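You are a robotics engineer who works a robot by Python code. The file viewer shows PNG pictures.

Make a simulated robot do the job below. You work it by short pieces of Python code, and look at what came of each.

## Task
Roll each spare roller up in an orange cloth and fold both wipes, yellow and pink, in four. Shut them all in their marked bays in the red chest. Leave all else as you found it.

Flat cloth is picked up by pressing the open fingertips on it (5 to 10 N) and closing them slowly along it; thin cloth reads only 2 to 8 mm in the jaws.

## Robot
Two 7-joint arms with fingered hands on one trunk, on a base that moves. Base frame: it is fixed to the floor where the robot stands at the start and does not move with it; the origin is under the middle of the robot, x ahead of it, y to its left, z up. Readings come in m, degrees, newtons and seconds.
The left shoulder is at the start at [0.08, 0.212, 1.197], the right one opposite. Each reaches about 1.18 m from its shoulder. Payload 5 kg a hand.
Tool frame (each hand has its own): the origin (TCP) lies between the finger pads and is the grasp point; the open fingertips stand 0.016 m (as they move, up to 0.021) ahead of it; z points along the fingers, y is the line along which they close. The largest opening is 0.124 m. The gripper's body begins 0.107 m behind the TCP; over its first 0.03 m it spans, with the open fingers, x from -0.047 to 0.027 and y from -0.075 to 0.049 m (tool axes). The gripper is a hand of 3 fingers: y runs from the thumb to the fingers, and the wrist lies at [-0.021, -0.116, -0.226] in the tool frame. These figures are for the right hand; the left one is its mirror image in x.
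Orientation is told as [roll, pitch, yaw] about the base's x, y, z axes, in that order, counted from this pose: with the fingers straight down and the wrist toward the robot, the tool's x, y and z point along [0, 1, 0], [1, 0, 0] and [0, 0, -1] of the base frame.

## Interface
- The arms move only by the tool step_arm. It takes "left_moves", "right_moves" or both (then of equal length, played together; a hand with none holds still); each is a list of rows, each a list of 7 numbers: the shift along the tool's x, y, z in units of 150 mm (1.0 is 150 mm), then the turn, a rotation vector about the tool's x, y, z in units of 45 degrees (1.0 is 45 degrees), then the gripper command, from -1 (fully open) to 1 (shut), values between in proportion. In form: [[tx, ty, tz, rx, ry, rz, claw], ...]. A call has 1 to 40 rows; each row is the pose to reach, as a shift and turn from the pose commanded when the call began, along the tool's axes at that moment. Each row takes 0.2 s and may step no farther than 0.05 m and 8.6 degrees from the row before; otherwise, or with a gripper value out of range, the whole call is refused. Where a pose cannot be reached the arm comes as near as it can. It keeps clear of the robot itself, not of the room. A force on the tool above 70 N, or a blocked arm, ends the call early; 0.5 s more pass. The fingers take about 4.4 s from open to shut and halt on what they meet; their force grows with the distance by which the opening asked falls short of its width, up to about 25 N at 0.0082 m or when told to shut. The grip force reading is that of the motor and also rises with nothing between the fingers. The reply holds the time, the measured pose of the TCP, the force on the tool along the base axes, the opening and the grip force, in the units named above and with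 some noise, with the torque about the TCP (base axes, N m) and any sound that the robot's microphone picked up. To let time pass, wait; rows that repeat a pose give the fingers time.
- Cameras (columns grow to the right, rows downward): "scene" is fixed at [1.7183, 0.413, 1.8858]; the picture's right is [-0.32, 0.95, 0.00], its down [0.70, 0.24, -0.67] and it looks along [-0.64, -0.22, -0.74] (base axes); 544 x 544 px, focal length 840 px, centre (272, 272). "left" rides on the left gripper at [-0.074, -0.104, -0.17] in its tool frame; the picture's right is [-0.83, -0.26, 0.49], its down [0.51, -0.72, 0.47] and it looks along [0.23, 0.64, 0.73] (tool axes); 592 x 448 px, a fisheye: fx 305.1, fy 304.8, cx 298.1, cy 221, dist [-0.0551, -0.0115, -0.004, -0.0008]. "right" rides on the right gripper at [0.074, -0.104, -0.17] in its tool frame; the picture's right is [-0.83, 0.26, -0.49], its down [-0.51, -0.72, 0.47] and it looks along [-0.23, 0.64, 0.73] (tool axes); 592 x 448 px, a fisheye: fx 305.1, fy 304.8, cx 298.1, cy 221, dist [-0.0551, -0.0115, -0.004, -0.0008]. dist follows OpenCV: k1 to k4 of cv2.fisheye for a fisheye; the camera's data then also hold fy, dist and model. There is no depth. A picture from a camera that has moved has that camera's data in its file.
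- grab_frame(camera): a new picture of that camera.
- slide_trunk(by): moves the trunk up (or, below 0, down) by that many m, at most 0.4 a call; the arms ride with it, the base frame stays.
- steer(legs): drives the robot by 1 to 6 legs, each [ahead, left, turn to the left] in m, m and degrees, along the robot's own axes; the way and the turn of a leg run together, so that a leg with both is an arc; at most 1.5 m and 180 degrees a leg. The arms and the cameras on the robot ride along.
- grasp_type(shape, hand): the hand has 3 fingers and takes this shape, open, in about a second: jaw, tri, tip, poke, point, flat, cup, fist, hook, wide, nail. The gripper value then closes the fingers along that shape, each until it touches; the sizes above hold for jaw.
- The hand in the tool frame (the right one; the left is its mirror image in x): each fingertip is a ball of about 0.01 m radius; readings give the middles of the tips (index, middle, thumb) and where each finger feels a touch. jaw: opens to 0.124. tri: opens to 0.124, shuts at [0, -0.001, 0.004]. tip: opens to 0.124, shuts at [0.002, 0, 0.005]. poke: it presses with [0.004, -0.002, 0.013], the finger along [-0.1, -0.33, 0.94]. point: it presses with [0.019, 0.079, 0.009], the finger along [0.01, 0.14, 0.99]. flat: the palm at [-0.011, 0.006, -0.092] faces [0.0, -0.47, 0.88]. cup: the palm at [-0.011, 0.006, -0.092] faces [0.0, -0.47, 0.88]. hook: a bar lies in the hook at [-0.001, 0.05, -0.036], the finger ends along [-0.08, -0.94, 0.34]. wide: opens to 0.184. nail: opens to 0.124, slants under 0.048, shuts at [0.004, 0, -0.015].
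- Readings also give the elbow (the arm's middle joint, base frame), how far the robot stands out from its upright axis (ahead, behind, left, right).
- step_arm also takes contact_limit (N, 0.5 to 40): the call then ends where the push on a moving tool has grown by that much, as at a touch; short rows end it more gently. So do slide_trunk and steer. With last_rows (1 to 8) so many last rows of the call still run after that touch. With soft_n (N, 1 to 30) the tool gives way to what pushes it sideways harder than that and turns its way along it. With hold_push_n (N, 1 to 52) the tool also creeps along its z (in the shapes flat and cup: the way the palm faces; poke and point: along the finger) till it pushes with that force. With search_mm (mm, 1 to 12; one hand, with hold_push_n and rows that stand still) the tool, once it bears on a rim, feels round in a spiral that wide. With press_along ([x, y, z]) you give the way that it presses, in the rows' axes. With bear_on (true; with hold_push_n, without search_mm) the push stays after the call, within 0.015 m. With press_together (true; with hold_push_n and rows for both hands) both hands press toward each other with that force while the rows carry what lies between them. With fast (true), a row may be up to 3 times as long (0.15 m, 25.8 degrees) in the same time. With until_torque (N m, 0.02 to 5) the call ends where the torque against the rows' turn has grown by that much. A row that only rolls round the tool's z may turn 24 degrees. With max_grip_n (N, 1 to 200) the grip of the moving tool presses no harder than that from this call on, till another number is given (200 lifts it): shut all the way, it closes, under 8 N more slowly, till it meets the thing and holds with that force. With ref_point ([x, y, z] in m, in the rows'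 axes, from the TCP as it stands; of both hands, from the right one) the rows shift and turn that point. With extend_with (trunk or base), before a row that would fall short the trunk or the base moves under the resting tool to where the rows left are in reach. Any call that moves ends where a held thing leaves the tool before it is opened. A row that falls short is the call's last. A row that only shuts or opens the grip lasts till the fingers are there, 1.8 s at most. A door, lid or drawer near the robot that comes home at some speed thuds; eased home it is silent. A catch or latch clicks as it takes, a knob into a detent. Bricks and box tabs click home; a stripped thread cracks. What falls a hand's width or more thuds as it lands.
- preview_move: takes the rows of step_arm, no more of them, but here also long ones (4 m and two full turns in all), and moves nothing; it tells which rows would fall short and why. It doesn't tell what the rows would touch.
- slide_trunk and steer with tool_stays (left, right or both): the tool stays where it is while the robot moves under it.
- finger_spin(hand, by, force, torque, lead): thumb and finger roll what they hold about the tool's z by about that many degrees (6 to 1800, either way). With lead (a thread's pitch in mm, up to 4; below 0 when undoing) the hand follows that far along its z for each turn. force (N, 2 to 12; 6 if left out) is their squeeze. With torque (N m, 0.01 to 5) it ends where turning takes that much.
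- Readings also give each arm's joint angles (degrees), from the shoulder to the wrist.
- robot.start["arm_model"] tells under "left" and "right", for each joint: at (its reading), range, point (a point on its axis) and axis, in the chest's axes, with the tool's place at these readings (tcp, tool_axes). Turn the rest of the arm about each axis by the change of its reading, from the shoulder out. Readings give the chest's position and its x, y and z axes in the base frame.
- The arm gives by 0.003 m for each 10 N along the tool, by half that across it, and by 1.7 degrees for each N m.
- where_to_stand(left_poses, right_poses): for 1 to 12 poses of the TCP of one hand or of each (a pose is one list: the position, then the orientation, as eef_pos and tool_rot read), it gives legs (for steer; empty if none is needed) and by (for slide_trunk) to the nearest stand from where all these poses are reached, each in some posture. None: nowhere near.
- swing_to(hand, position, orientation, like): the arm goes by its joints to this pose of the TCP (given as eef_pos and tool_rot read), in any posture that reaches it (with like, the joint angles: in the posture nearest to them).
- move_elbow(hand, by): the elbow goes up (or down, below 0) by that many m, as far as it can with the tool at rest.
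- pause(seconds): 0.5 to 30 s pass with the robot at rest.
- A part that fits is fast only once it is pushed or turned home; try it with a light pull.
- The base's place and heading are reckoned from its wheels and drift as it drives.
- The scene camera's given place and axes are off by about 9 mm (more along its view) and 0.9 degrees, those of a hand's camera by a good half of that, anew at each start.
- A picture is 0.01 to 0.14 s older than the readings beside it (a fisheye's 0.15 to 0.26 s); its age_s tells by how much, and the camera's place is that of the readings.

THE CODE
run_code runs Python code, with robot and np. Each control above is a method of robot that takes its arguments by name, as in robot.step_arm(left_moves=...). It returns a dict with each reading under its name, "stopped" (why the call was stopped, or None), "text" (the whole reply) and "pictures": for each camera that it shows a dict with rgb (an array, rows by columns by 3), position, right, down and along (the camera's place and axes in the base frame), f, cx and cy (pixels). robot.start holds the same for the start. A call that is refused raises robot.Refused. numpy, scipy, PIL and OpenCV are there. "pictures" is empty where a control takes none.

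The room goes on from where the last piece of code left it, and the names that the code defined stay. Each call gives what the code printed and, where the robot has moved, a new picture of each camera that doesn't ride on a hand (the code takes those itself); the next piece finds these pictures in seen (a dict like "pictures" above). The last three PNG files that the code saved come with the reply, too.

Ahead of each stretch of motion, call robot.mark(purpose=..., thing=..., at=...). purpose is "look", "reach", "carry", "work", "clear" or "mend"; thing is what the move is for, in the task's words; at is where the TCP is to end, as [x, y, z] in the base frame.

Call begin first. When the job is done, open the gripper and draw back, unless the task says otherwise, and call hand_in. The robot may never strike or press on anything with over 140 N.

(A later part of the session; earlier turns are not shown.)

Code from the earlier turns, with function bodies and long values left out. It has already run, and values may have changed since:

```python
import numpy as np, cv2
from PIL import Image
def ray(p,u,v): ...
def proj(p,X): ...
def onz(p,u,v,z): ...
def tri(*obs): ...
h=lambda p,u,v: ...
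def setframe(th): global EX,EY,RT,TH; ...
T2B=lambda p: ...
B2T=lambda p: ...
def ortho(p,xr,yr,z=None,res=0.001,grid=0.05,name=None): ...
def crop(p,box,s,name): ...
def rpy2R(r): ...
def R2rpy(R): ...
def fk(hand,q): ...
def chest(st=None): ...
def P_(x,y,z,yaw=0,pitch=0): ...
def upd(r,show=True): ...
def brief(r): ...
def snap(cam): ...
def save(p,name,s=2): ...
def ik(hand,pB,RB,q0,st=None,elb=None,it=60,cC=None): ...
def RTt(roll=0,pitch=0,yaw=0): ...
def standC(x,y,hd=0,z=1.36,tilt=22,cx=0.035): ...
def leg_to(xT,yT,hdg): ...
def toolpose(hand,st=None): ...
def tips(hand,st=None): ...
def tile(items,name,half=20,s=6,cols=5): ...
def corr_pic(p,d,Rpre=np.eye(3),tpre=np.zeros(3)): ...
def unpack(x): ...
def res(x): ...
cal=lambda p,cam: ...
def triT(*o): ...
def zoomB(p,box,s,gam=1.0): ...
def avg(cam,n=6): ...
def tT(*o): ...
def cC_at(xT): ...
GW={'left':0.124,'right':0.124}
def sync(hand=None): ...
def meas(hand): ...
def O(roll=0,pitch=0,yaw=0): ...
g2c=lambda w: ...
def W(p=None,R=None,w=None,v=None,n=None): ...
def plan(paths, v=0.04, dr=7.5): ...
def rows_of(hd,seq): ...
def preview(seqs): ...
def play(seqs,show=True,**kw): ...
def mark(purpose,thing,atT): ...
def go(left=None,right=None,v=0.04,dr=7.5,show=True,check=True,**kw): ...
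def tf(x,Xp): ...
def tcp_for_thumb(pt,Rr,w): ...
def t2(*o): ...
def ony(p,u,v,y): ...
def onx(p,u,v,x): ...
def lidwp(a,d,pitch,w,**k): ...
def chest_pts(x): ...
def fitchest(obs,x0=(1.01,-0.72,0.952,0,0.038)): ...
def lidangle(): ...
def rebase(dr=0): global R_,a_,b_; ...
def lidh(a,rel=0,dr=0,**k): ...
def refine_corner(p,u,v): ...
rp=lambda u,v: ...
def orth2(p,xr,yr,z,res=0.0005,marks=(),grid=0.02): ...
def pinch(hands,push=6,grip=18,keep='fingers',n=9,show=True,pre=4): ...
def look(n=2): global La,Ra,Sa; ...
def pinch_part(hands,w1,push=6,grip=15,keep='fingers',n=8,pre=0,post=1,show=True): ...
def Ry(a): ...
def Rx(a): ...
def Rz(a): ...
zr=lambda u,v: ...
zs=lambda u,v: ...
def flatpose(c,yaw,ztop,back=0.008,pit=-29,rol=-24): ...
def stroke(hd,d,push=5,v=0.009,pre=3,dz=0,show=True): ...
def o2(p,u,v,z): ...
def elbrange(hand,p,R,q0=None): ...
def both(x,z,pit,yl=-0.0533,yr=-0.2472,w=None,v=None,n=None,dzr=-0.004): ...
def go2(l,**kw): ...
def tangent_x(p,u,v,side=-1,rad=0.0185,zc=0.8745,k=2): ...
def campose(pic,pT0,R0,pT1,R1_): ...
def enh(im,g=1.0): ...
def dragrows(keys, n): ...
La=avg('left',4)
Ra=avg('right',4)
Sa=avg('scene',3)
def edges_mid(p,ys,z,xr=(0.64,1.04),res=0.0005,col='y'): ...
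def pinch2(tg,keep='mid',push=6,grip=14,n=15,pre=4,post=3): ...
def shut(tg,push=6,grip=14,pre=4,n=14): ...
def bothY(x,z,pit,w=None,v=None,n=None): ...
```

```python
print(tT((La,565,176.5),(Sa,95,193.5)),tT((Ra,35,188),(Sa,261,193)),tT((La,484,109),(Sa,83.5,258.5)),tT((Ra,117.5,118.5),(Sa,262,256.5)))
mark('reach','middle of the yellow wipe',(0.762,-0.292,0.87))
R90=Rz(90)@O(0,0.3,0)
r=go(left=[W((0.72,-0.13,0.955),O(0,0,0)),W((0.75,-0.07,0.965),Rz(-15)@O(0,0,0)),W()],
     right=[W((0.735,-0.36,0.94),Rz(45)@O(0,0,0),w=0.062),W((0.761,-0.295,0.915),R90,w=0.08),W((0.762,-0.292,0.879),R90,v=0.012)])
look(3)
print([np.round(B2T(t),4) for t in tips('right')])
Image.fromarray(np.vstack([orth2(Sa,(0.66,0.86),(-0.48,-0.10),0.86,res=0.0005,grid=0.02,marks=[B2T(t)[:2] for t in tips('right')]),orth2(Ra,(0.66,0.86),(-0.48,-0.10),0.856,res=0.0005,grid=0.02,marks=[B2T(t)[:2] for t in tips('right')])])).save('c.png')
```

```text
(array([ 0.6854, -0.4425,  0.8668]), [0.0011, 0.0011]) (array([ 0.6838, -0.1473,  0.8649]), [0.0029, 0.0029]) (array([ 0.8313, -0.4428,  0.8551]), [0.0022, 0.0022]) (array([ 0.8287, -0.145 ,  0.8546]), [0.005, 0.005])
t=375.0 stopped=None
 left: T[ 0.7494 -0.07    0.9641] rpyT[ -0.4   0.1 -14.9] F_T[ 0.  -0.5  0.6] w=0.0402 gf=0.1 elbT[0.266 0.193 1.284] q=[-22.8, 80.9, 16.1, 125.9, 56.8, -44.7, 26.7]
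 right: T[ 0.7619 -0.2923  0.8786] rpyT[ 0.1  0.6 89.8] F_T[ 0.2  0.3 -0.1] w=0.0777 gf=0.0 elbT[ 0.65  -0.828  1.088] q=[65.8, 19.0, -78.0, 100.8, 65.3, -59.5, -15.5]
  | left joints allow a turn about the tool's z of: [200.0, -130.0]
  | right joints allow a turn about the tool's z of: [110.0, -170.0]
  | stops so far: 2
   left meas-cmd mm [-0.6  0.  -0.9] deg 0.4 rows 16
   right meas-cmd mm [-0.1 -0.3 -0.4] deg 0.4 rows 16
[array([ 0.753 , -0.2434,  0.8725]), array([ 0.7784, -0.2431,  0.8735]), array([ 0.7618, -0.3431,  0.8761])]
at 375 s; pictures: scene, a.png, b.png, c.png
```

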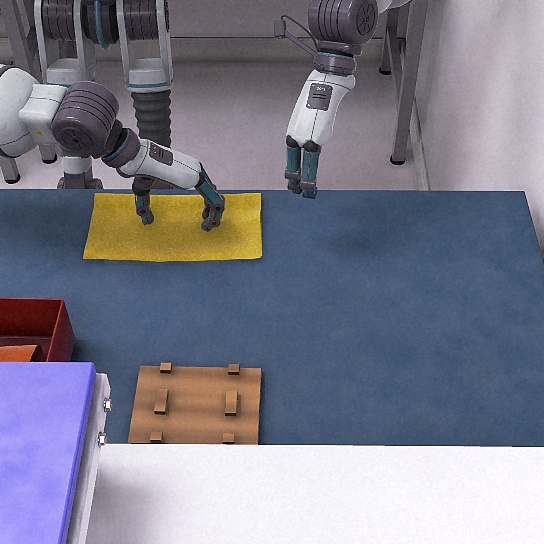

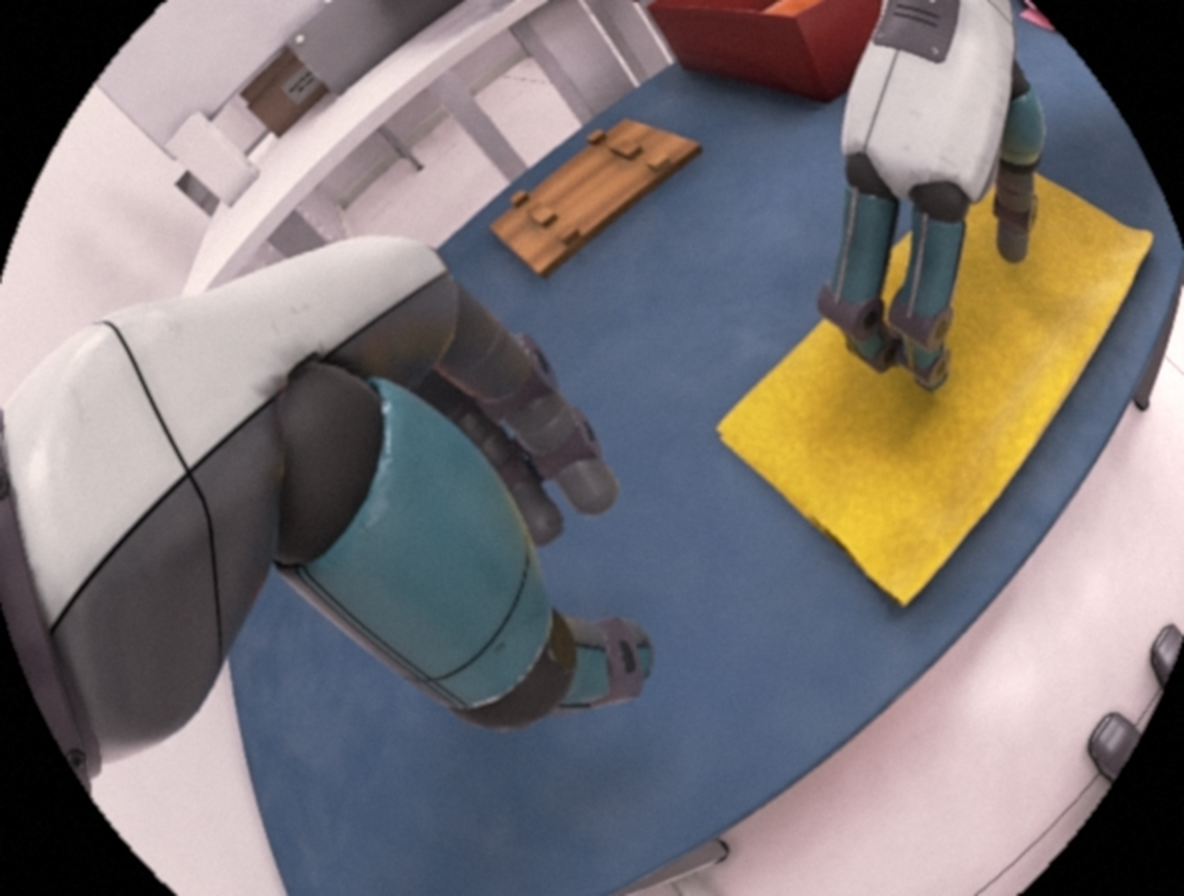

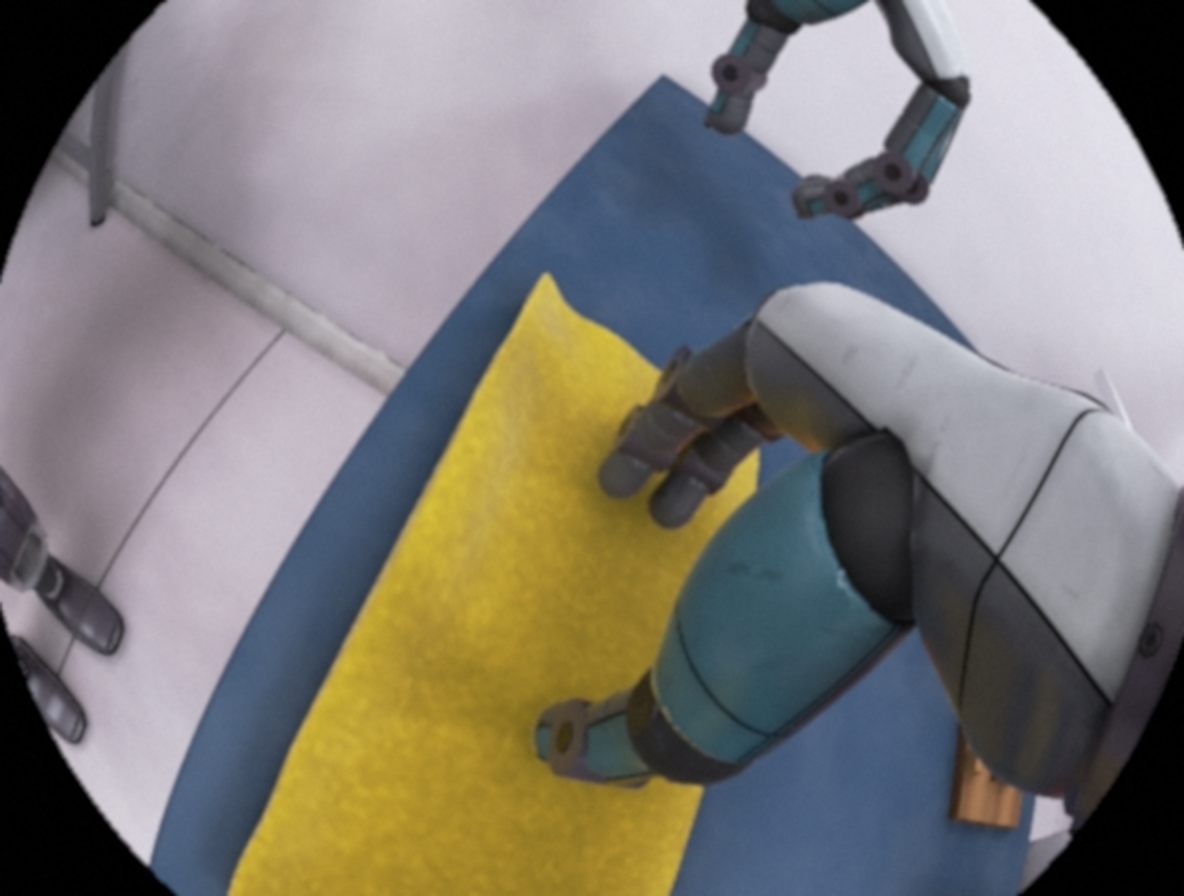

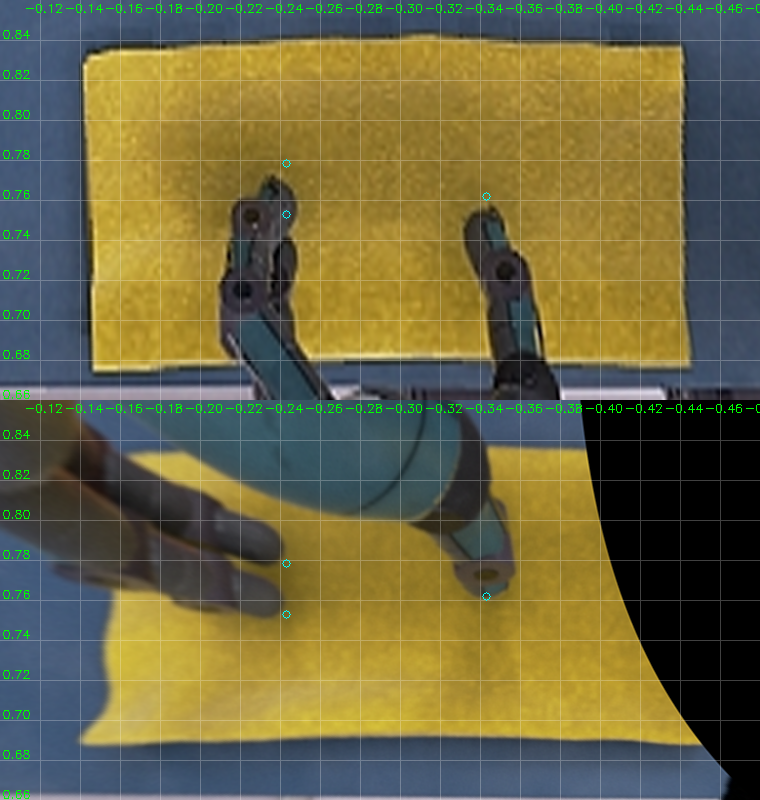

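```python
mark('work','yellow wipe',(0.76,-0.300,0.868))
r=go(right=[W((0.760,-0.300,0.873),R90,n=2)],show=False)
r=shut({'right':((0.760,-0.300,0.871),R90)},pre=4,n=17)
look()
Image.fromarray(orth2(Sa,(0.66,0.86),(-0.48,-0.10),0.86,res=0.0004,grid=0.02,marks=[B2T(t)[:2] for t in tips('right')])).save('c.png')
```

```text
t=383.6 stopped=None
 left: T[ 0.7493 -0.0703  0.9644] rpyT[ -0.4   0.1 -14.9] F_T[ 0.2 -0.2  0.5] w=0.0402 gf=0.1 elbT[0.266 0.193 1.284] q=[-22.8, 80.9, 16.1, 125.9, 56.8, -44.7, 26.7]
 right: T[ 0.7606 -0.3004  0.8659] rpyT[-0.2  0.5 89.9] F_T[ 0.9 -0.5  6.4] w=0.0 gf=13.9 elbT[ 0.644 -0.835  1.083] q=[64.7, 19.9, -78.2, 100.8, 64.9, -58.6, -16.6]
  | left_mean force: [0.16, -0.32, 0.51]
  | right_mean force: [0.32, 0.14, 5.71]
  | right joints allow a turn about the tool's z of: [140.0, -170.0]
  | stops so far: 2
   right meas-cmd mm [0. 0. 0.] deg 0.0 rows 21
at 384 s; pictures: scene, a.png, b.png, c.png
```

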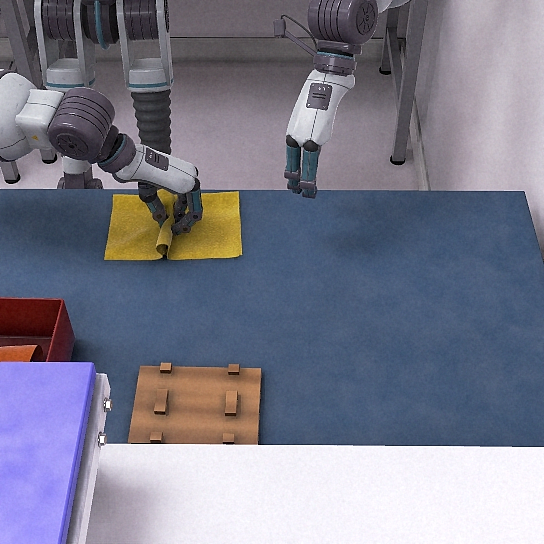

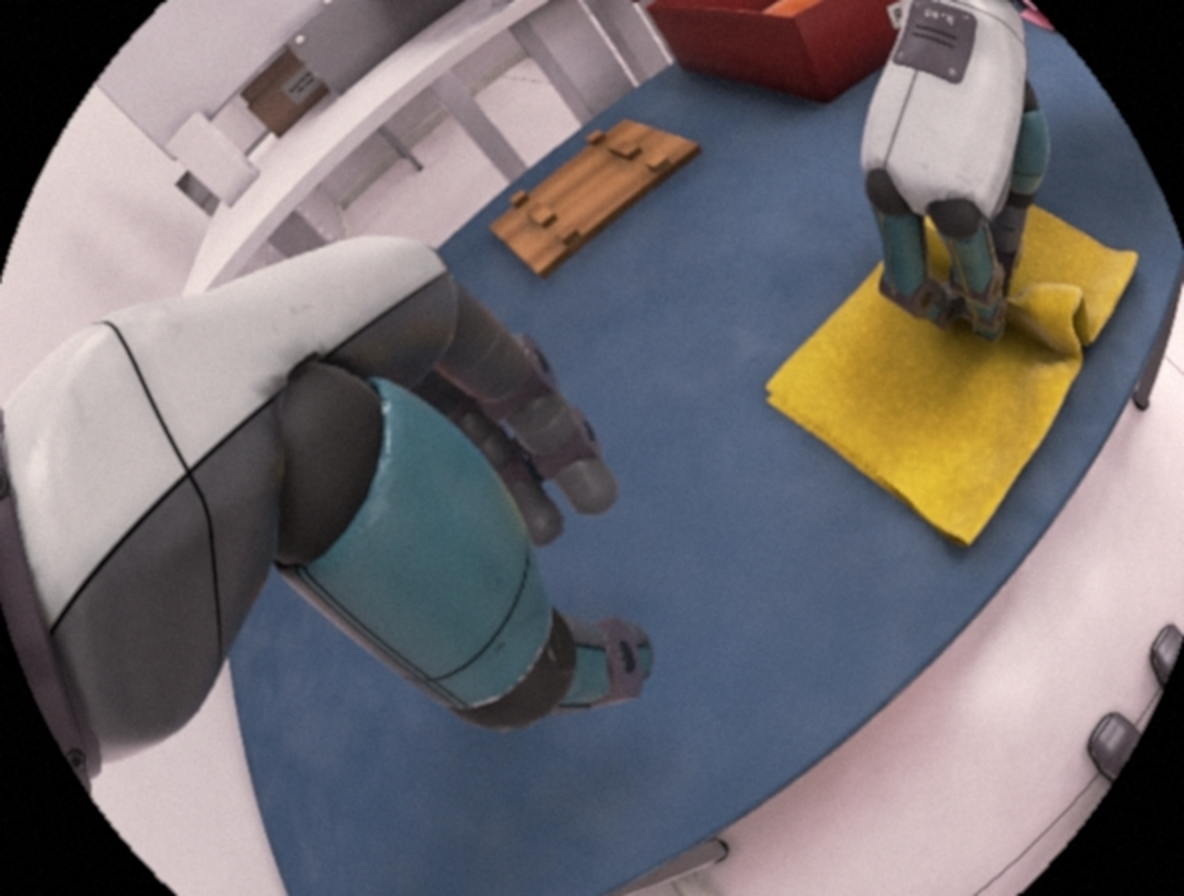

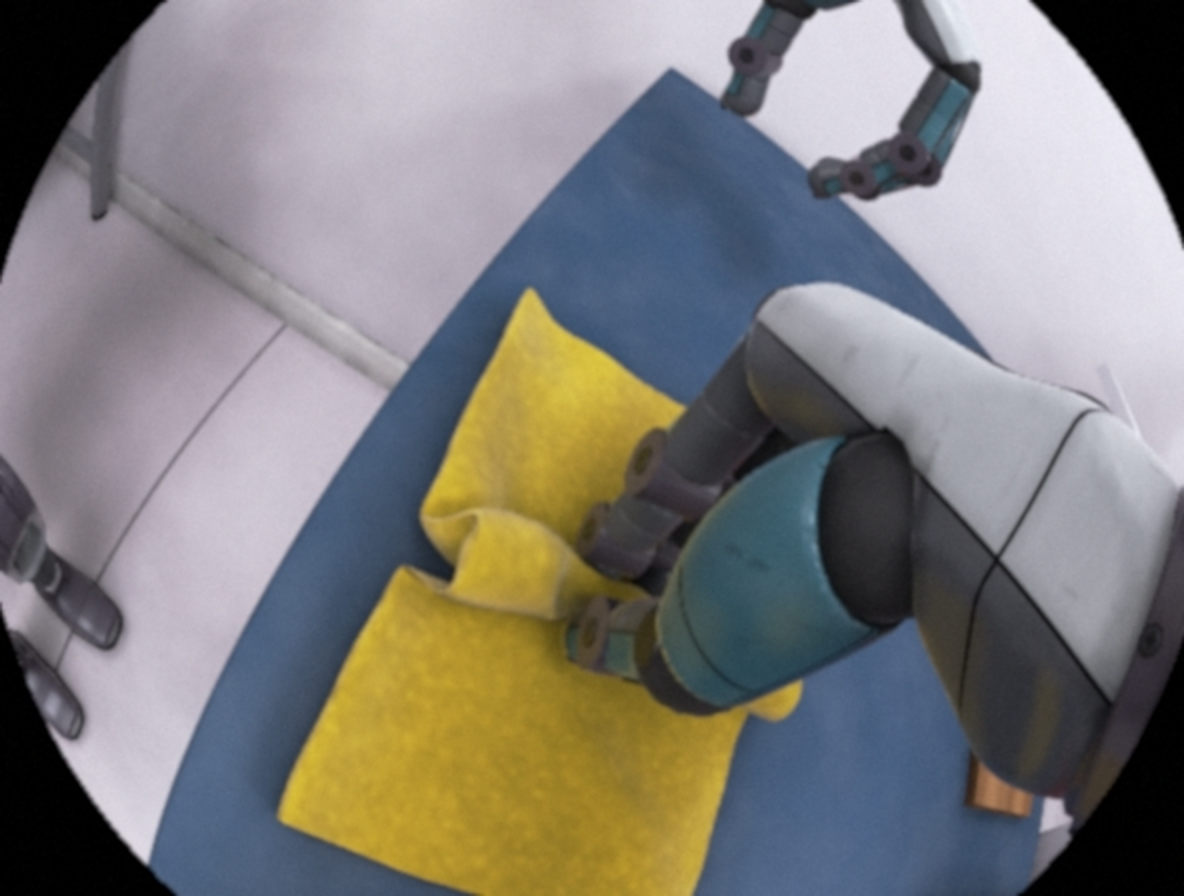

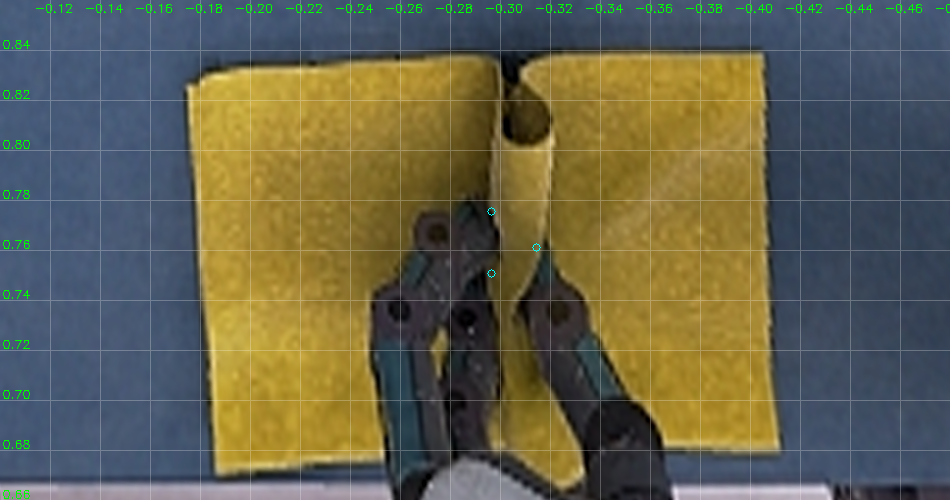

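```python
mark('work','yellow wipe',(0.77,-0.31,1.02))
r=go(right=[W((0.7606,-0.300,0.89),R90,v=0.008),W((0.763,-0.302,0.95),R90,v=0.014),W((0.77,-0.31,1.02),R90,v=0.016)],max_grip_n=14)
look()
```

```text
t=386.5 stopped=None
 left: T[ 0.7497 -0.0701  0.9646] rpyT[ -0.4   0.1 -14.9] F_T[ 0.1 -0.2  0.4] w=0.0402 gf=0.0 elbT[0.266 0.193 1.284] q=[-22.8, 81.0, 16.0, 125.9, 56.9, -44.7, 26.8]
 right: T[ 0.7699 -0.3106  1.0166] rpyT[-0.1  0.4 89.8] F_T[ 0.2  0.4 -0.6] w=0.0 gf=13.8 elbT[ 0.682 -0.844  1.148] q=[73.7, 20.9, -71.8, 108.1, 72.7, -68.1, -10.5]
  | right joints allow a turn about the tool's z of: [160.0, -170.0]
  | stops so far: 2
   right meas-cmd mm [-0.1 -0.6 -3.4] deg 0.2 rows 12
at 388 s; pictures: scene, a.png, b.png
```

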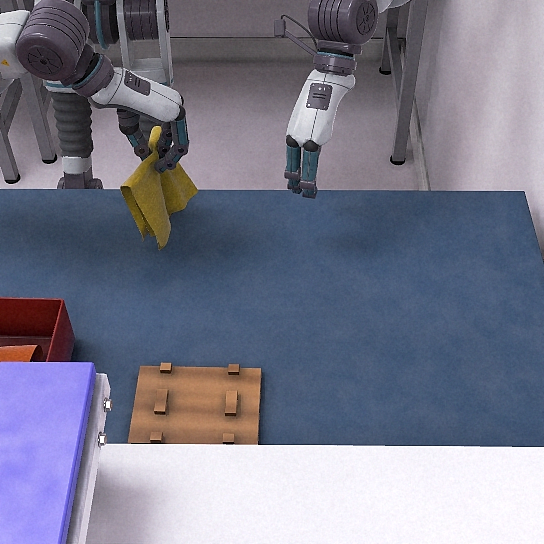

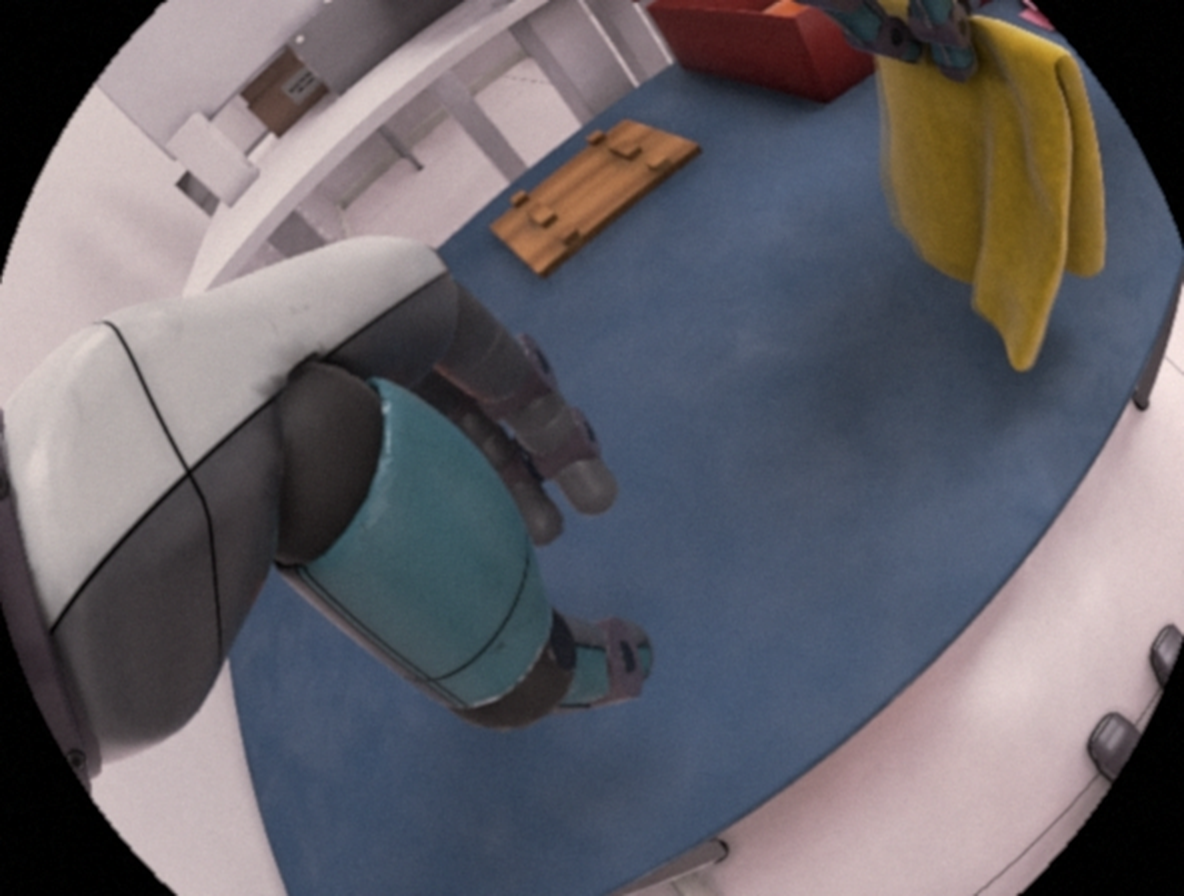

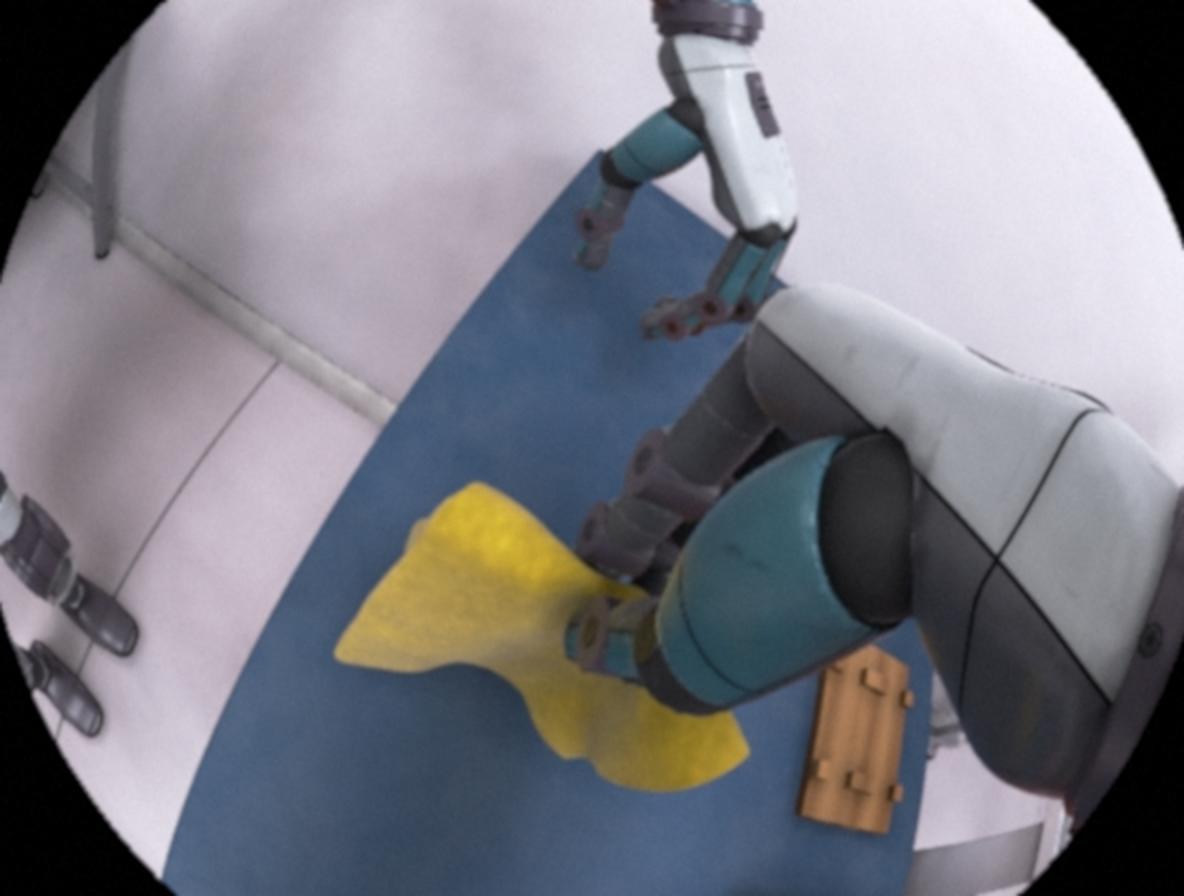

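```python
Sa=avg('scene',8);La=avg('left',6);Ra=avg('right',6)
Image.fromarray(enh(zoomB(Sa,(105,115,215,260),7,0.8))).save('a.png')
Image.fromarray(enh(zoomB(La,(420,0,570,200),5,0.8))).save('b.png')
Image.fromarray(enh(zoomB(Ra,(155,230,390,410),4,0.8))).save('c.png')
```

```text
at 388 s; pictures: a.png, b.png, c.png
```

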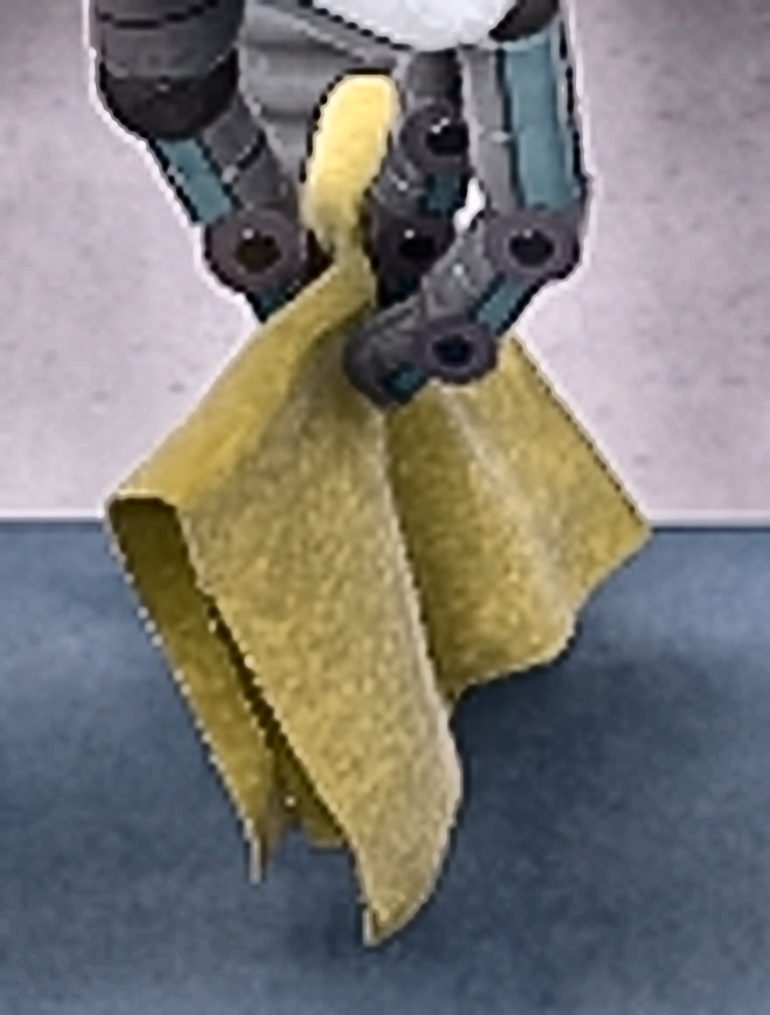

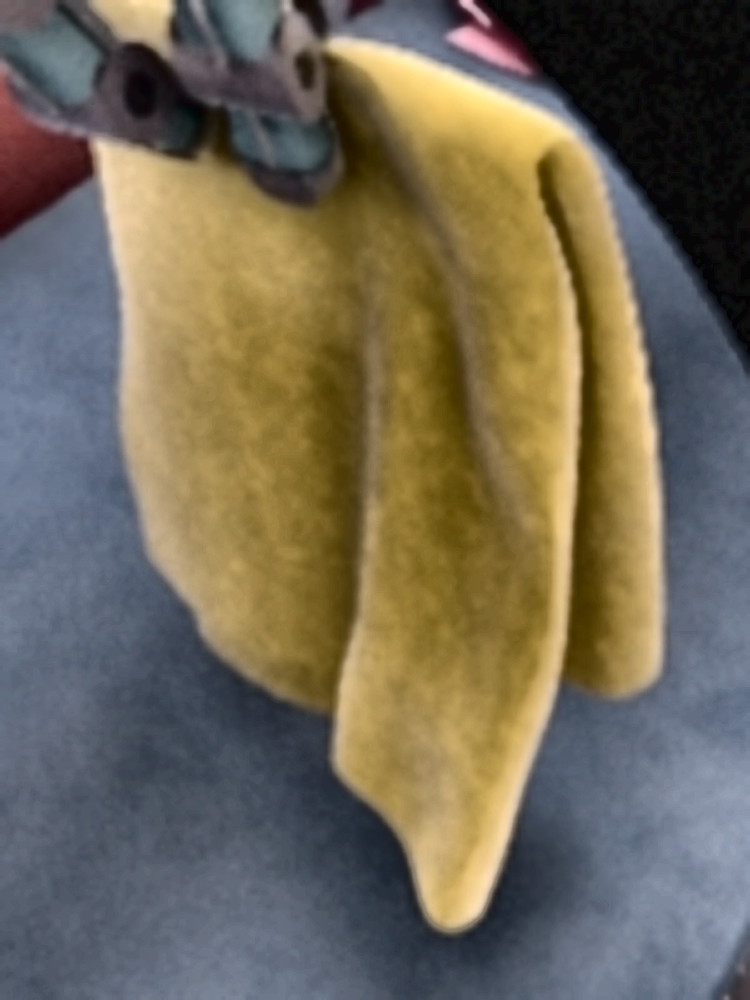

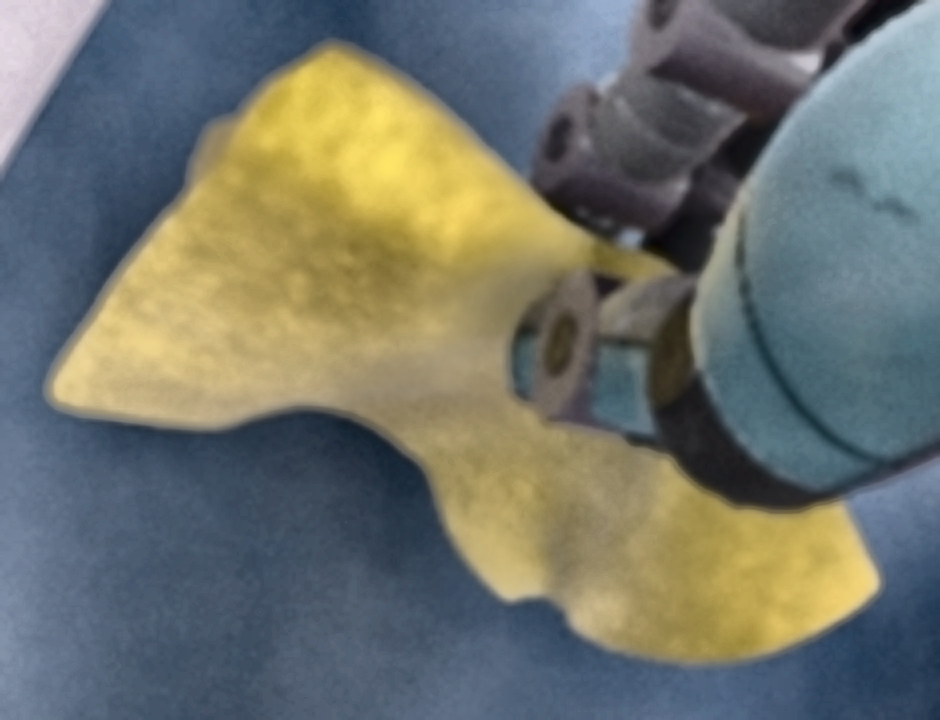

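```python
sync('right')
mark('carry','yellow wipe',(1.135,-0.905,0.887))
R0_=Rz(-1)@O(0,0,0)
r=go(right=[W((0.81,-0.47,1.07),Rz(62)@O(0,0,0),v=0.03),W((0.93,-0.79,1.105),Rz(15)@O(0,0,0),v=0.034),W((1.025,-0.90,1.105),R0_,v=0.02),W((1.035,-0.905,1.085),R0_,v=0.01)],max_grip_n=14)
look()
```

```text
t=393.5 stopped=None
 left: T[ 0.7497 -0.0705  0.9648] rpyT[ -0.4   0.1 -14.9] F_T[ 0.2 -0.5  0.5] w=0.0402 gf=0.1 elbT[0.266 0.193 1.285] q=[-22.8, 81.0, 15.9, 125.9, 56.8, -44.6, 26.8]
 right: T[ 1.0371 -0.9046  1.084 ] rpyT[ 0.1  0.3 -0.6] F_T[ 0.1  0.4 -0.2] w=0.0 gf=14.0 elbT[ 0.521 -1.098  1.24 ] q=[72.3, 58.5, -54.0, 92.7, 57.4, -68.0, 30.3]
  | right joints allow a turn about the tool's z of: [160.0, -170.0]
  | stops so far: 2
   right meas-cmd mm [ 2.1  0.4 -1. ] deg 0.5 rows 26
at 394 s; pictures: scene, a.png, b.png
```

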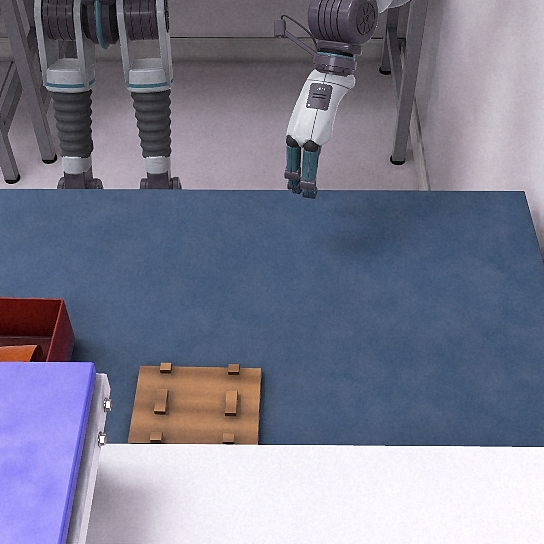

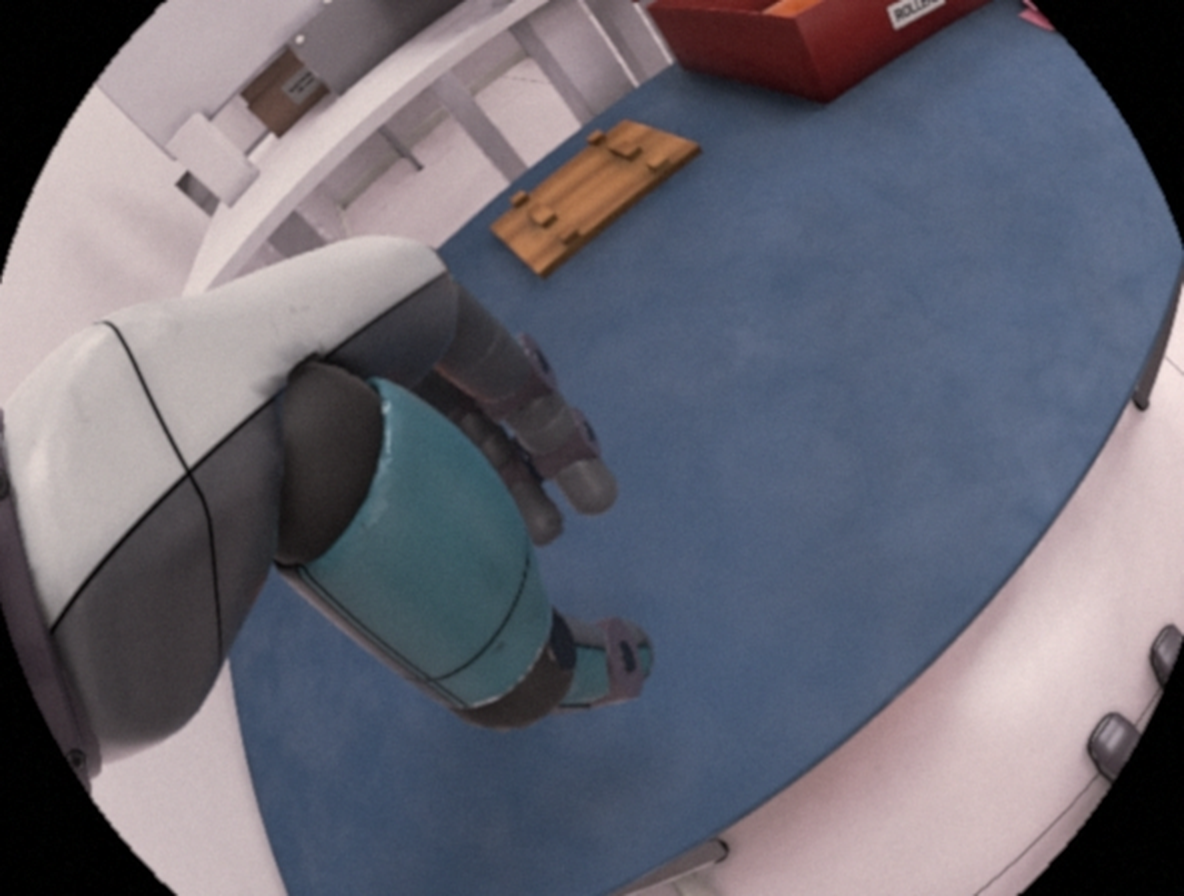

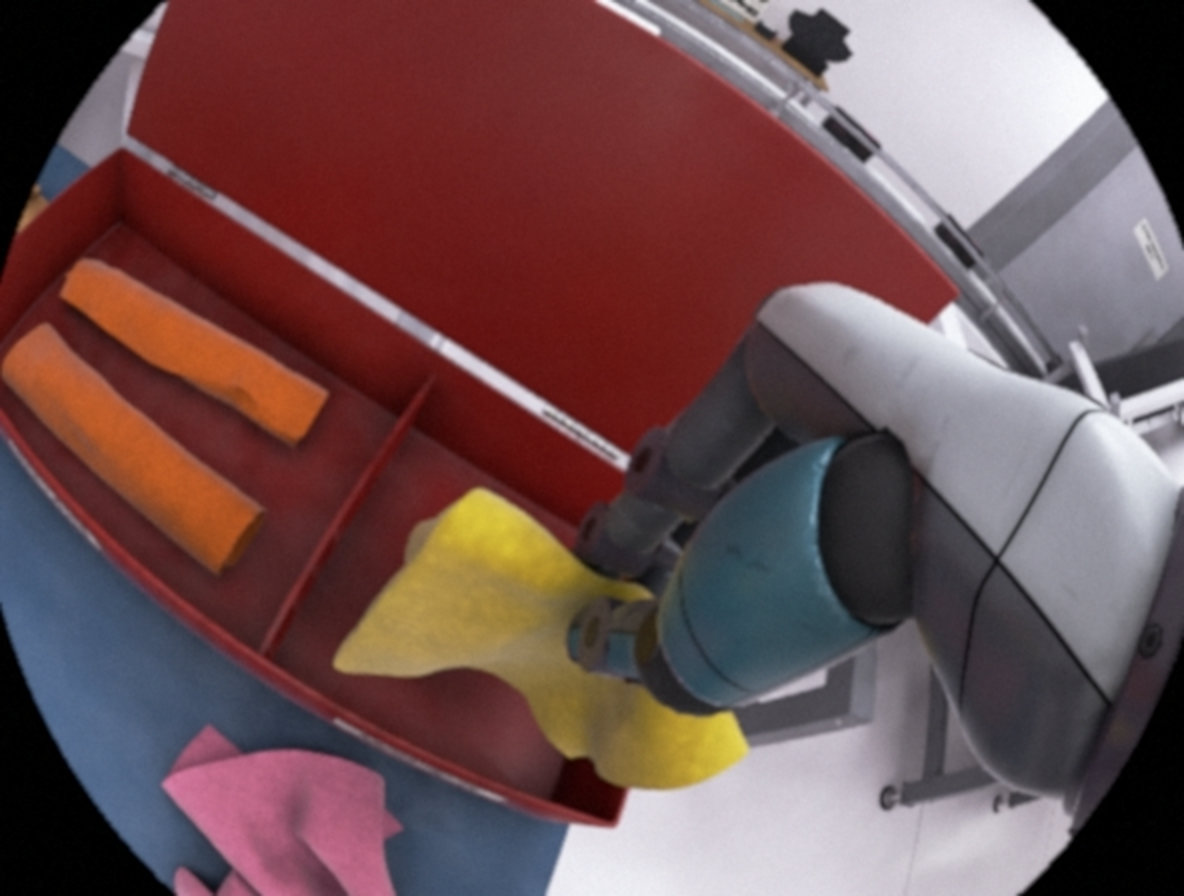

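```python
Rk1=Ra
print('divider',o2(Ra,265,652,0.925),o2(Ra,435,372,0.925))
print('front top',o2(Ra,240,665,0.943),o2(Ra,500,797,0.943),'corner',o2(Ra,615,825,0.943),'right wall',o2(Ra,627,790,0.943))
print('back top',o2(Ra,440,352,0.943),o2(Ra,620,470,0.943),o2(Ra,125,148,0.943))
print('floor',o2(Ra,420,432,0.856),o2(Ra,570,525,0.856),o2(Ra,552,800,0.856),o2(Ra,562,760,0.856))
print('wipe corner',o2(Ra,337,662,0.98))
```

```text
divider [ 0.984 -0.8    0.925] [ 1.206 -0.804  0.925]
front top [ 0.968 -0.793  0.943] [ 0.967 -0.942  0.943] corner [ 0.972 -1.014  0.943] right wall [ 0.995 -1.015  0.943]
back top [ 1.208 -0.8    0.943] [ 1.201 -0.947  0.943] [ 1.219 -0.441  0.943]
floor [ 1.202 -0.814  0.856] [ 1.198 -0.954  0.856] [ 0.985 -1.011  0.856] [ 1.017 -1.008  0.856]
wipe corner [ 0.991 -0.836  0.98 ]
at 394 s; pictures: none, as the robot has not moved
```

```python
def Rb_(p): return Rz(-1)@O(0,p,0)
r=go(right=[W((1.025,-0.907,1.035),Rb_(0),v=0.016),W((1.03,-0.907,0.99),Rb_(2),v=0.014),W((1.07,-0.907,0.962),Rb_(6),v=0.014),W((1.108,-0.907,0.925),Rb_(11),v=0.012)],max_grip_n=14,show=False)
r=go(right=[W((1.122,-0.907,0.902),Rb_(14),v=0.005),W((1.127,-0.907,0.882),Rb_(15),v=0.005)],max_grip_n=14,contact_limit=3)
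look()
```

```text
t=400.1 stopped=None
 left: T[ 0.7495 -0.0702  0.9646] rpyT[ -0.4   0.1 -14.9] F_T[-0.3 -0.6  0.1] w=0.0402 gf=0.0 elbT[0.266 0.193 1.284] q=[-22.8, 81.0, 16.0, 125.9, 56.9, -44.7, 26.8]
 right: T[ 1.1288 -0.9051  0.8804] rpyT[ 0.2 14.9 -0.7] F_T[0.5 0.4 1.9] w=0.0 gf=14.0 elbT[ 0.637 -0.964  1.182] q=[73.9, 36.3, -59.8, 50.5, 61.0, -63.2, 10.9]
  | right joints allow a turn about the tool's z of: [80.0, -40.0]
  | stops so far: 2
   right meas-cmd mm [ 1.8  1.9 -1.6] deg 0.3 rows 10
at 400 s; pictures: scene, a.png, b.png
```

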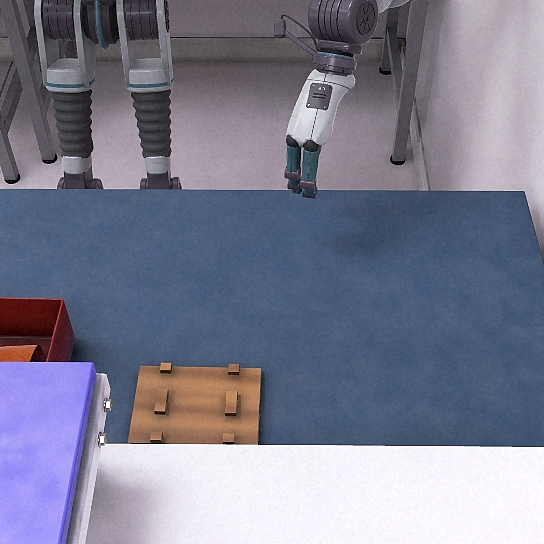

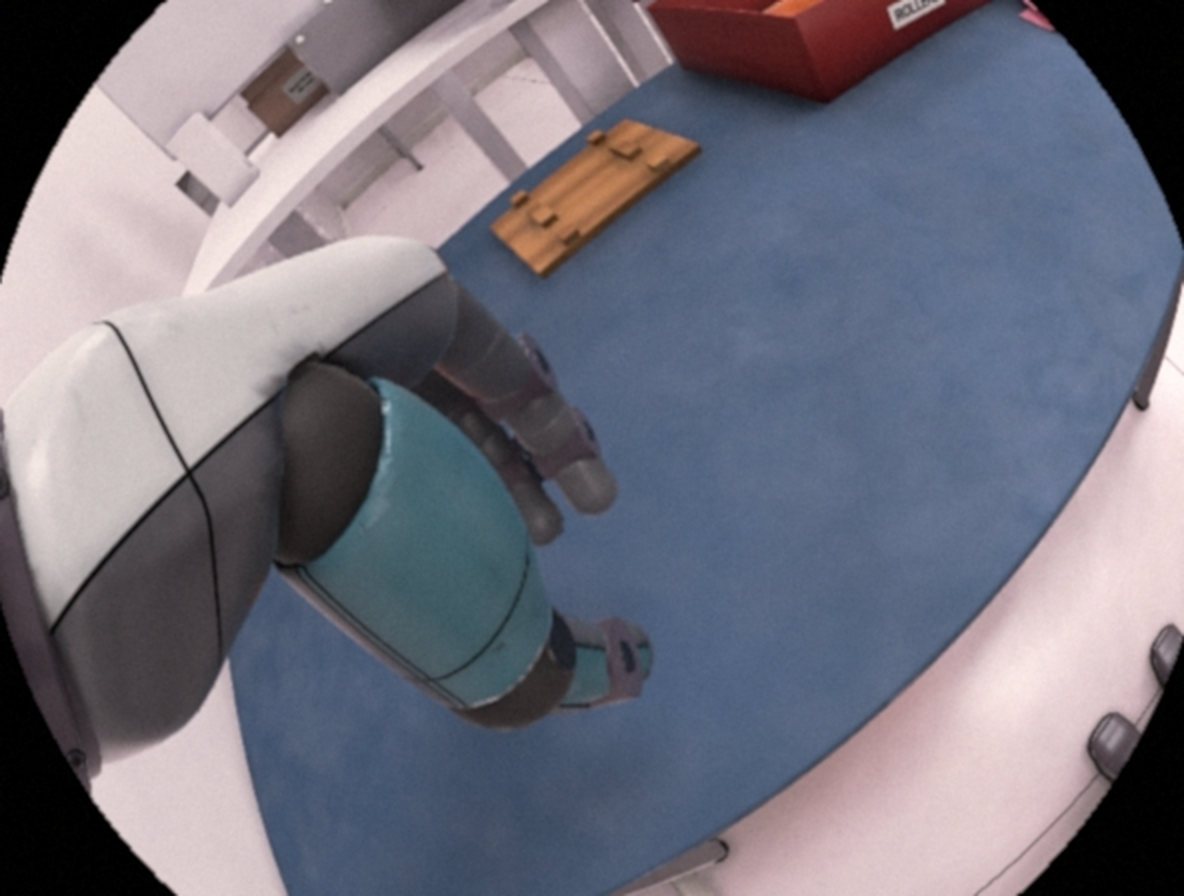

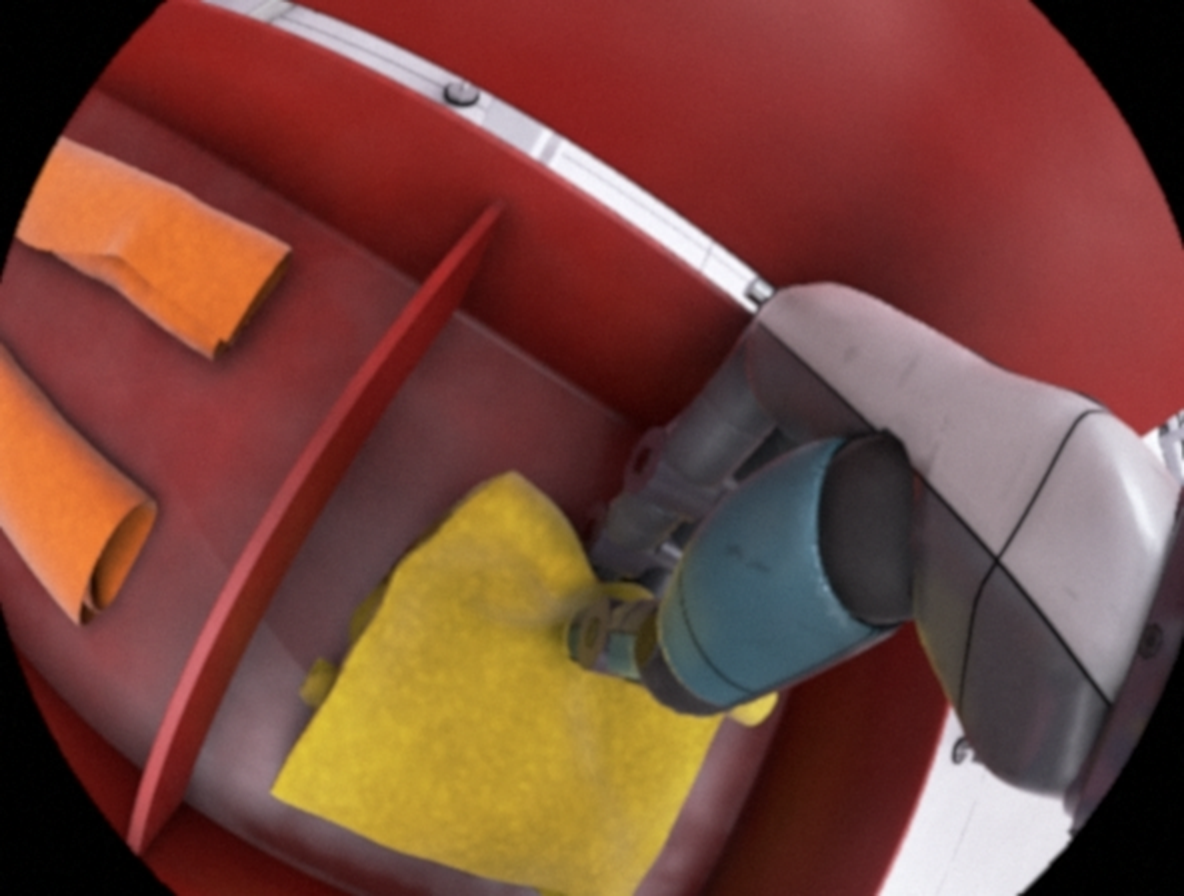

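```python
Ra=avg('right',8)
Image.fromarray(enh(orth2(Ra,(0.96,1.22),(-1.03,-0.78),0.862,res=0.0003))).save('c.png')
Image.fromarray(enh(zoomB(Ra,(120,220,400,448),4,0.8))).save('b.png')
```

```text
at 400 s; pictures: c.png, b.png
```

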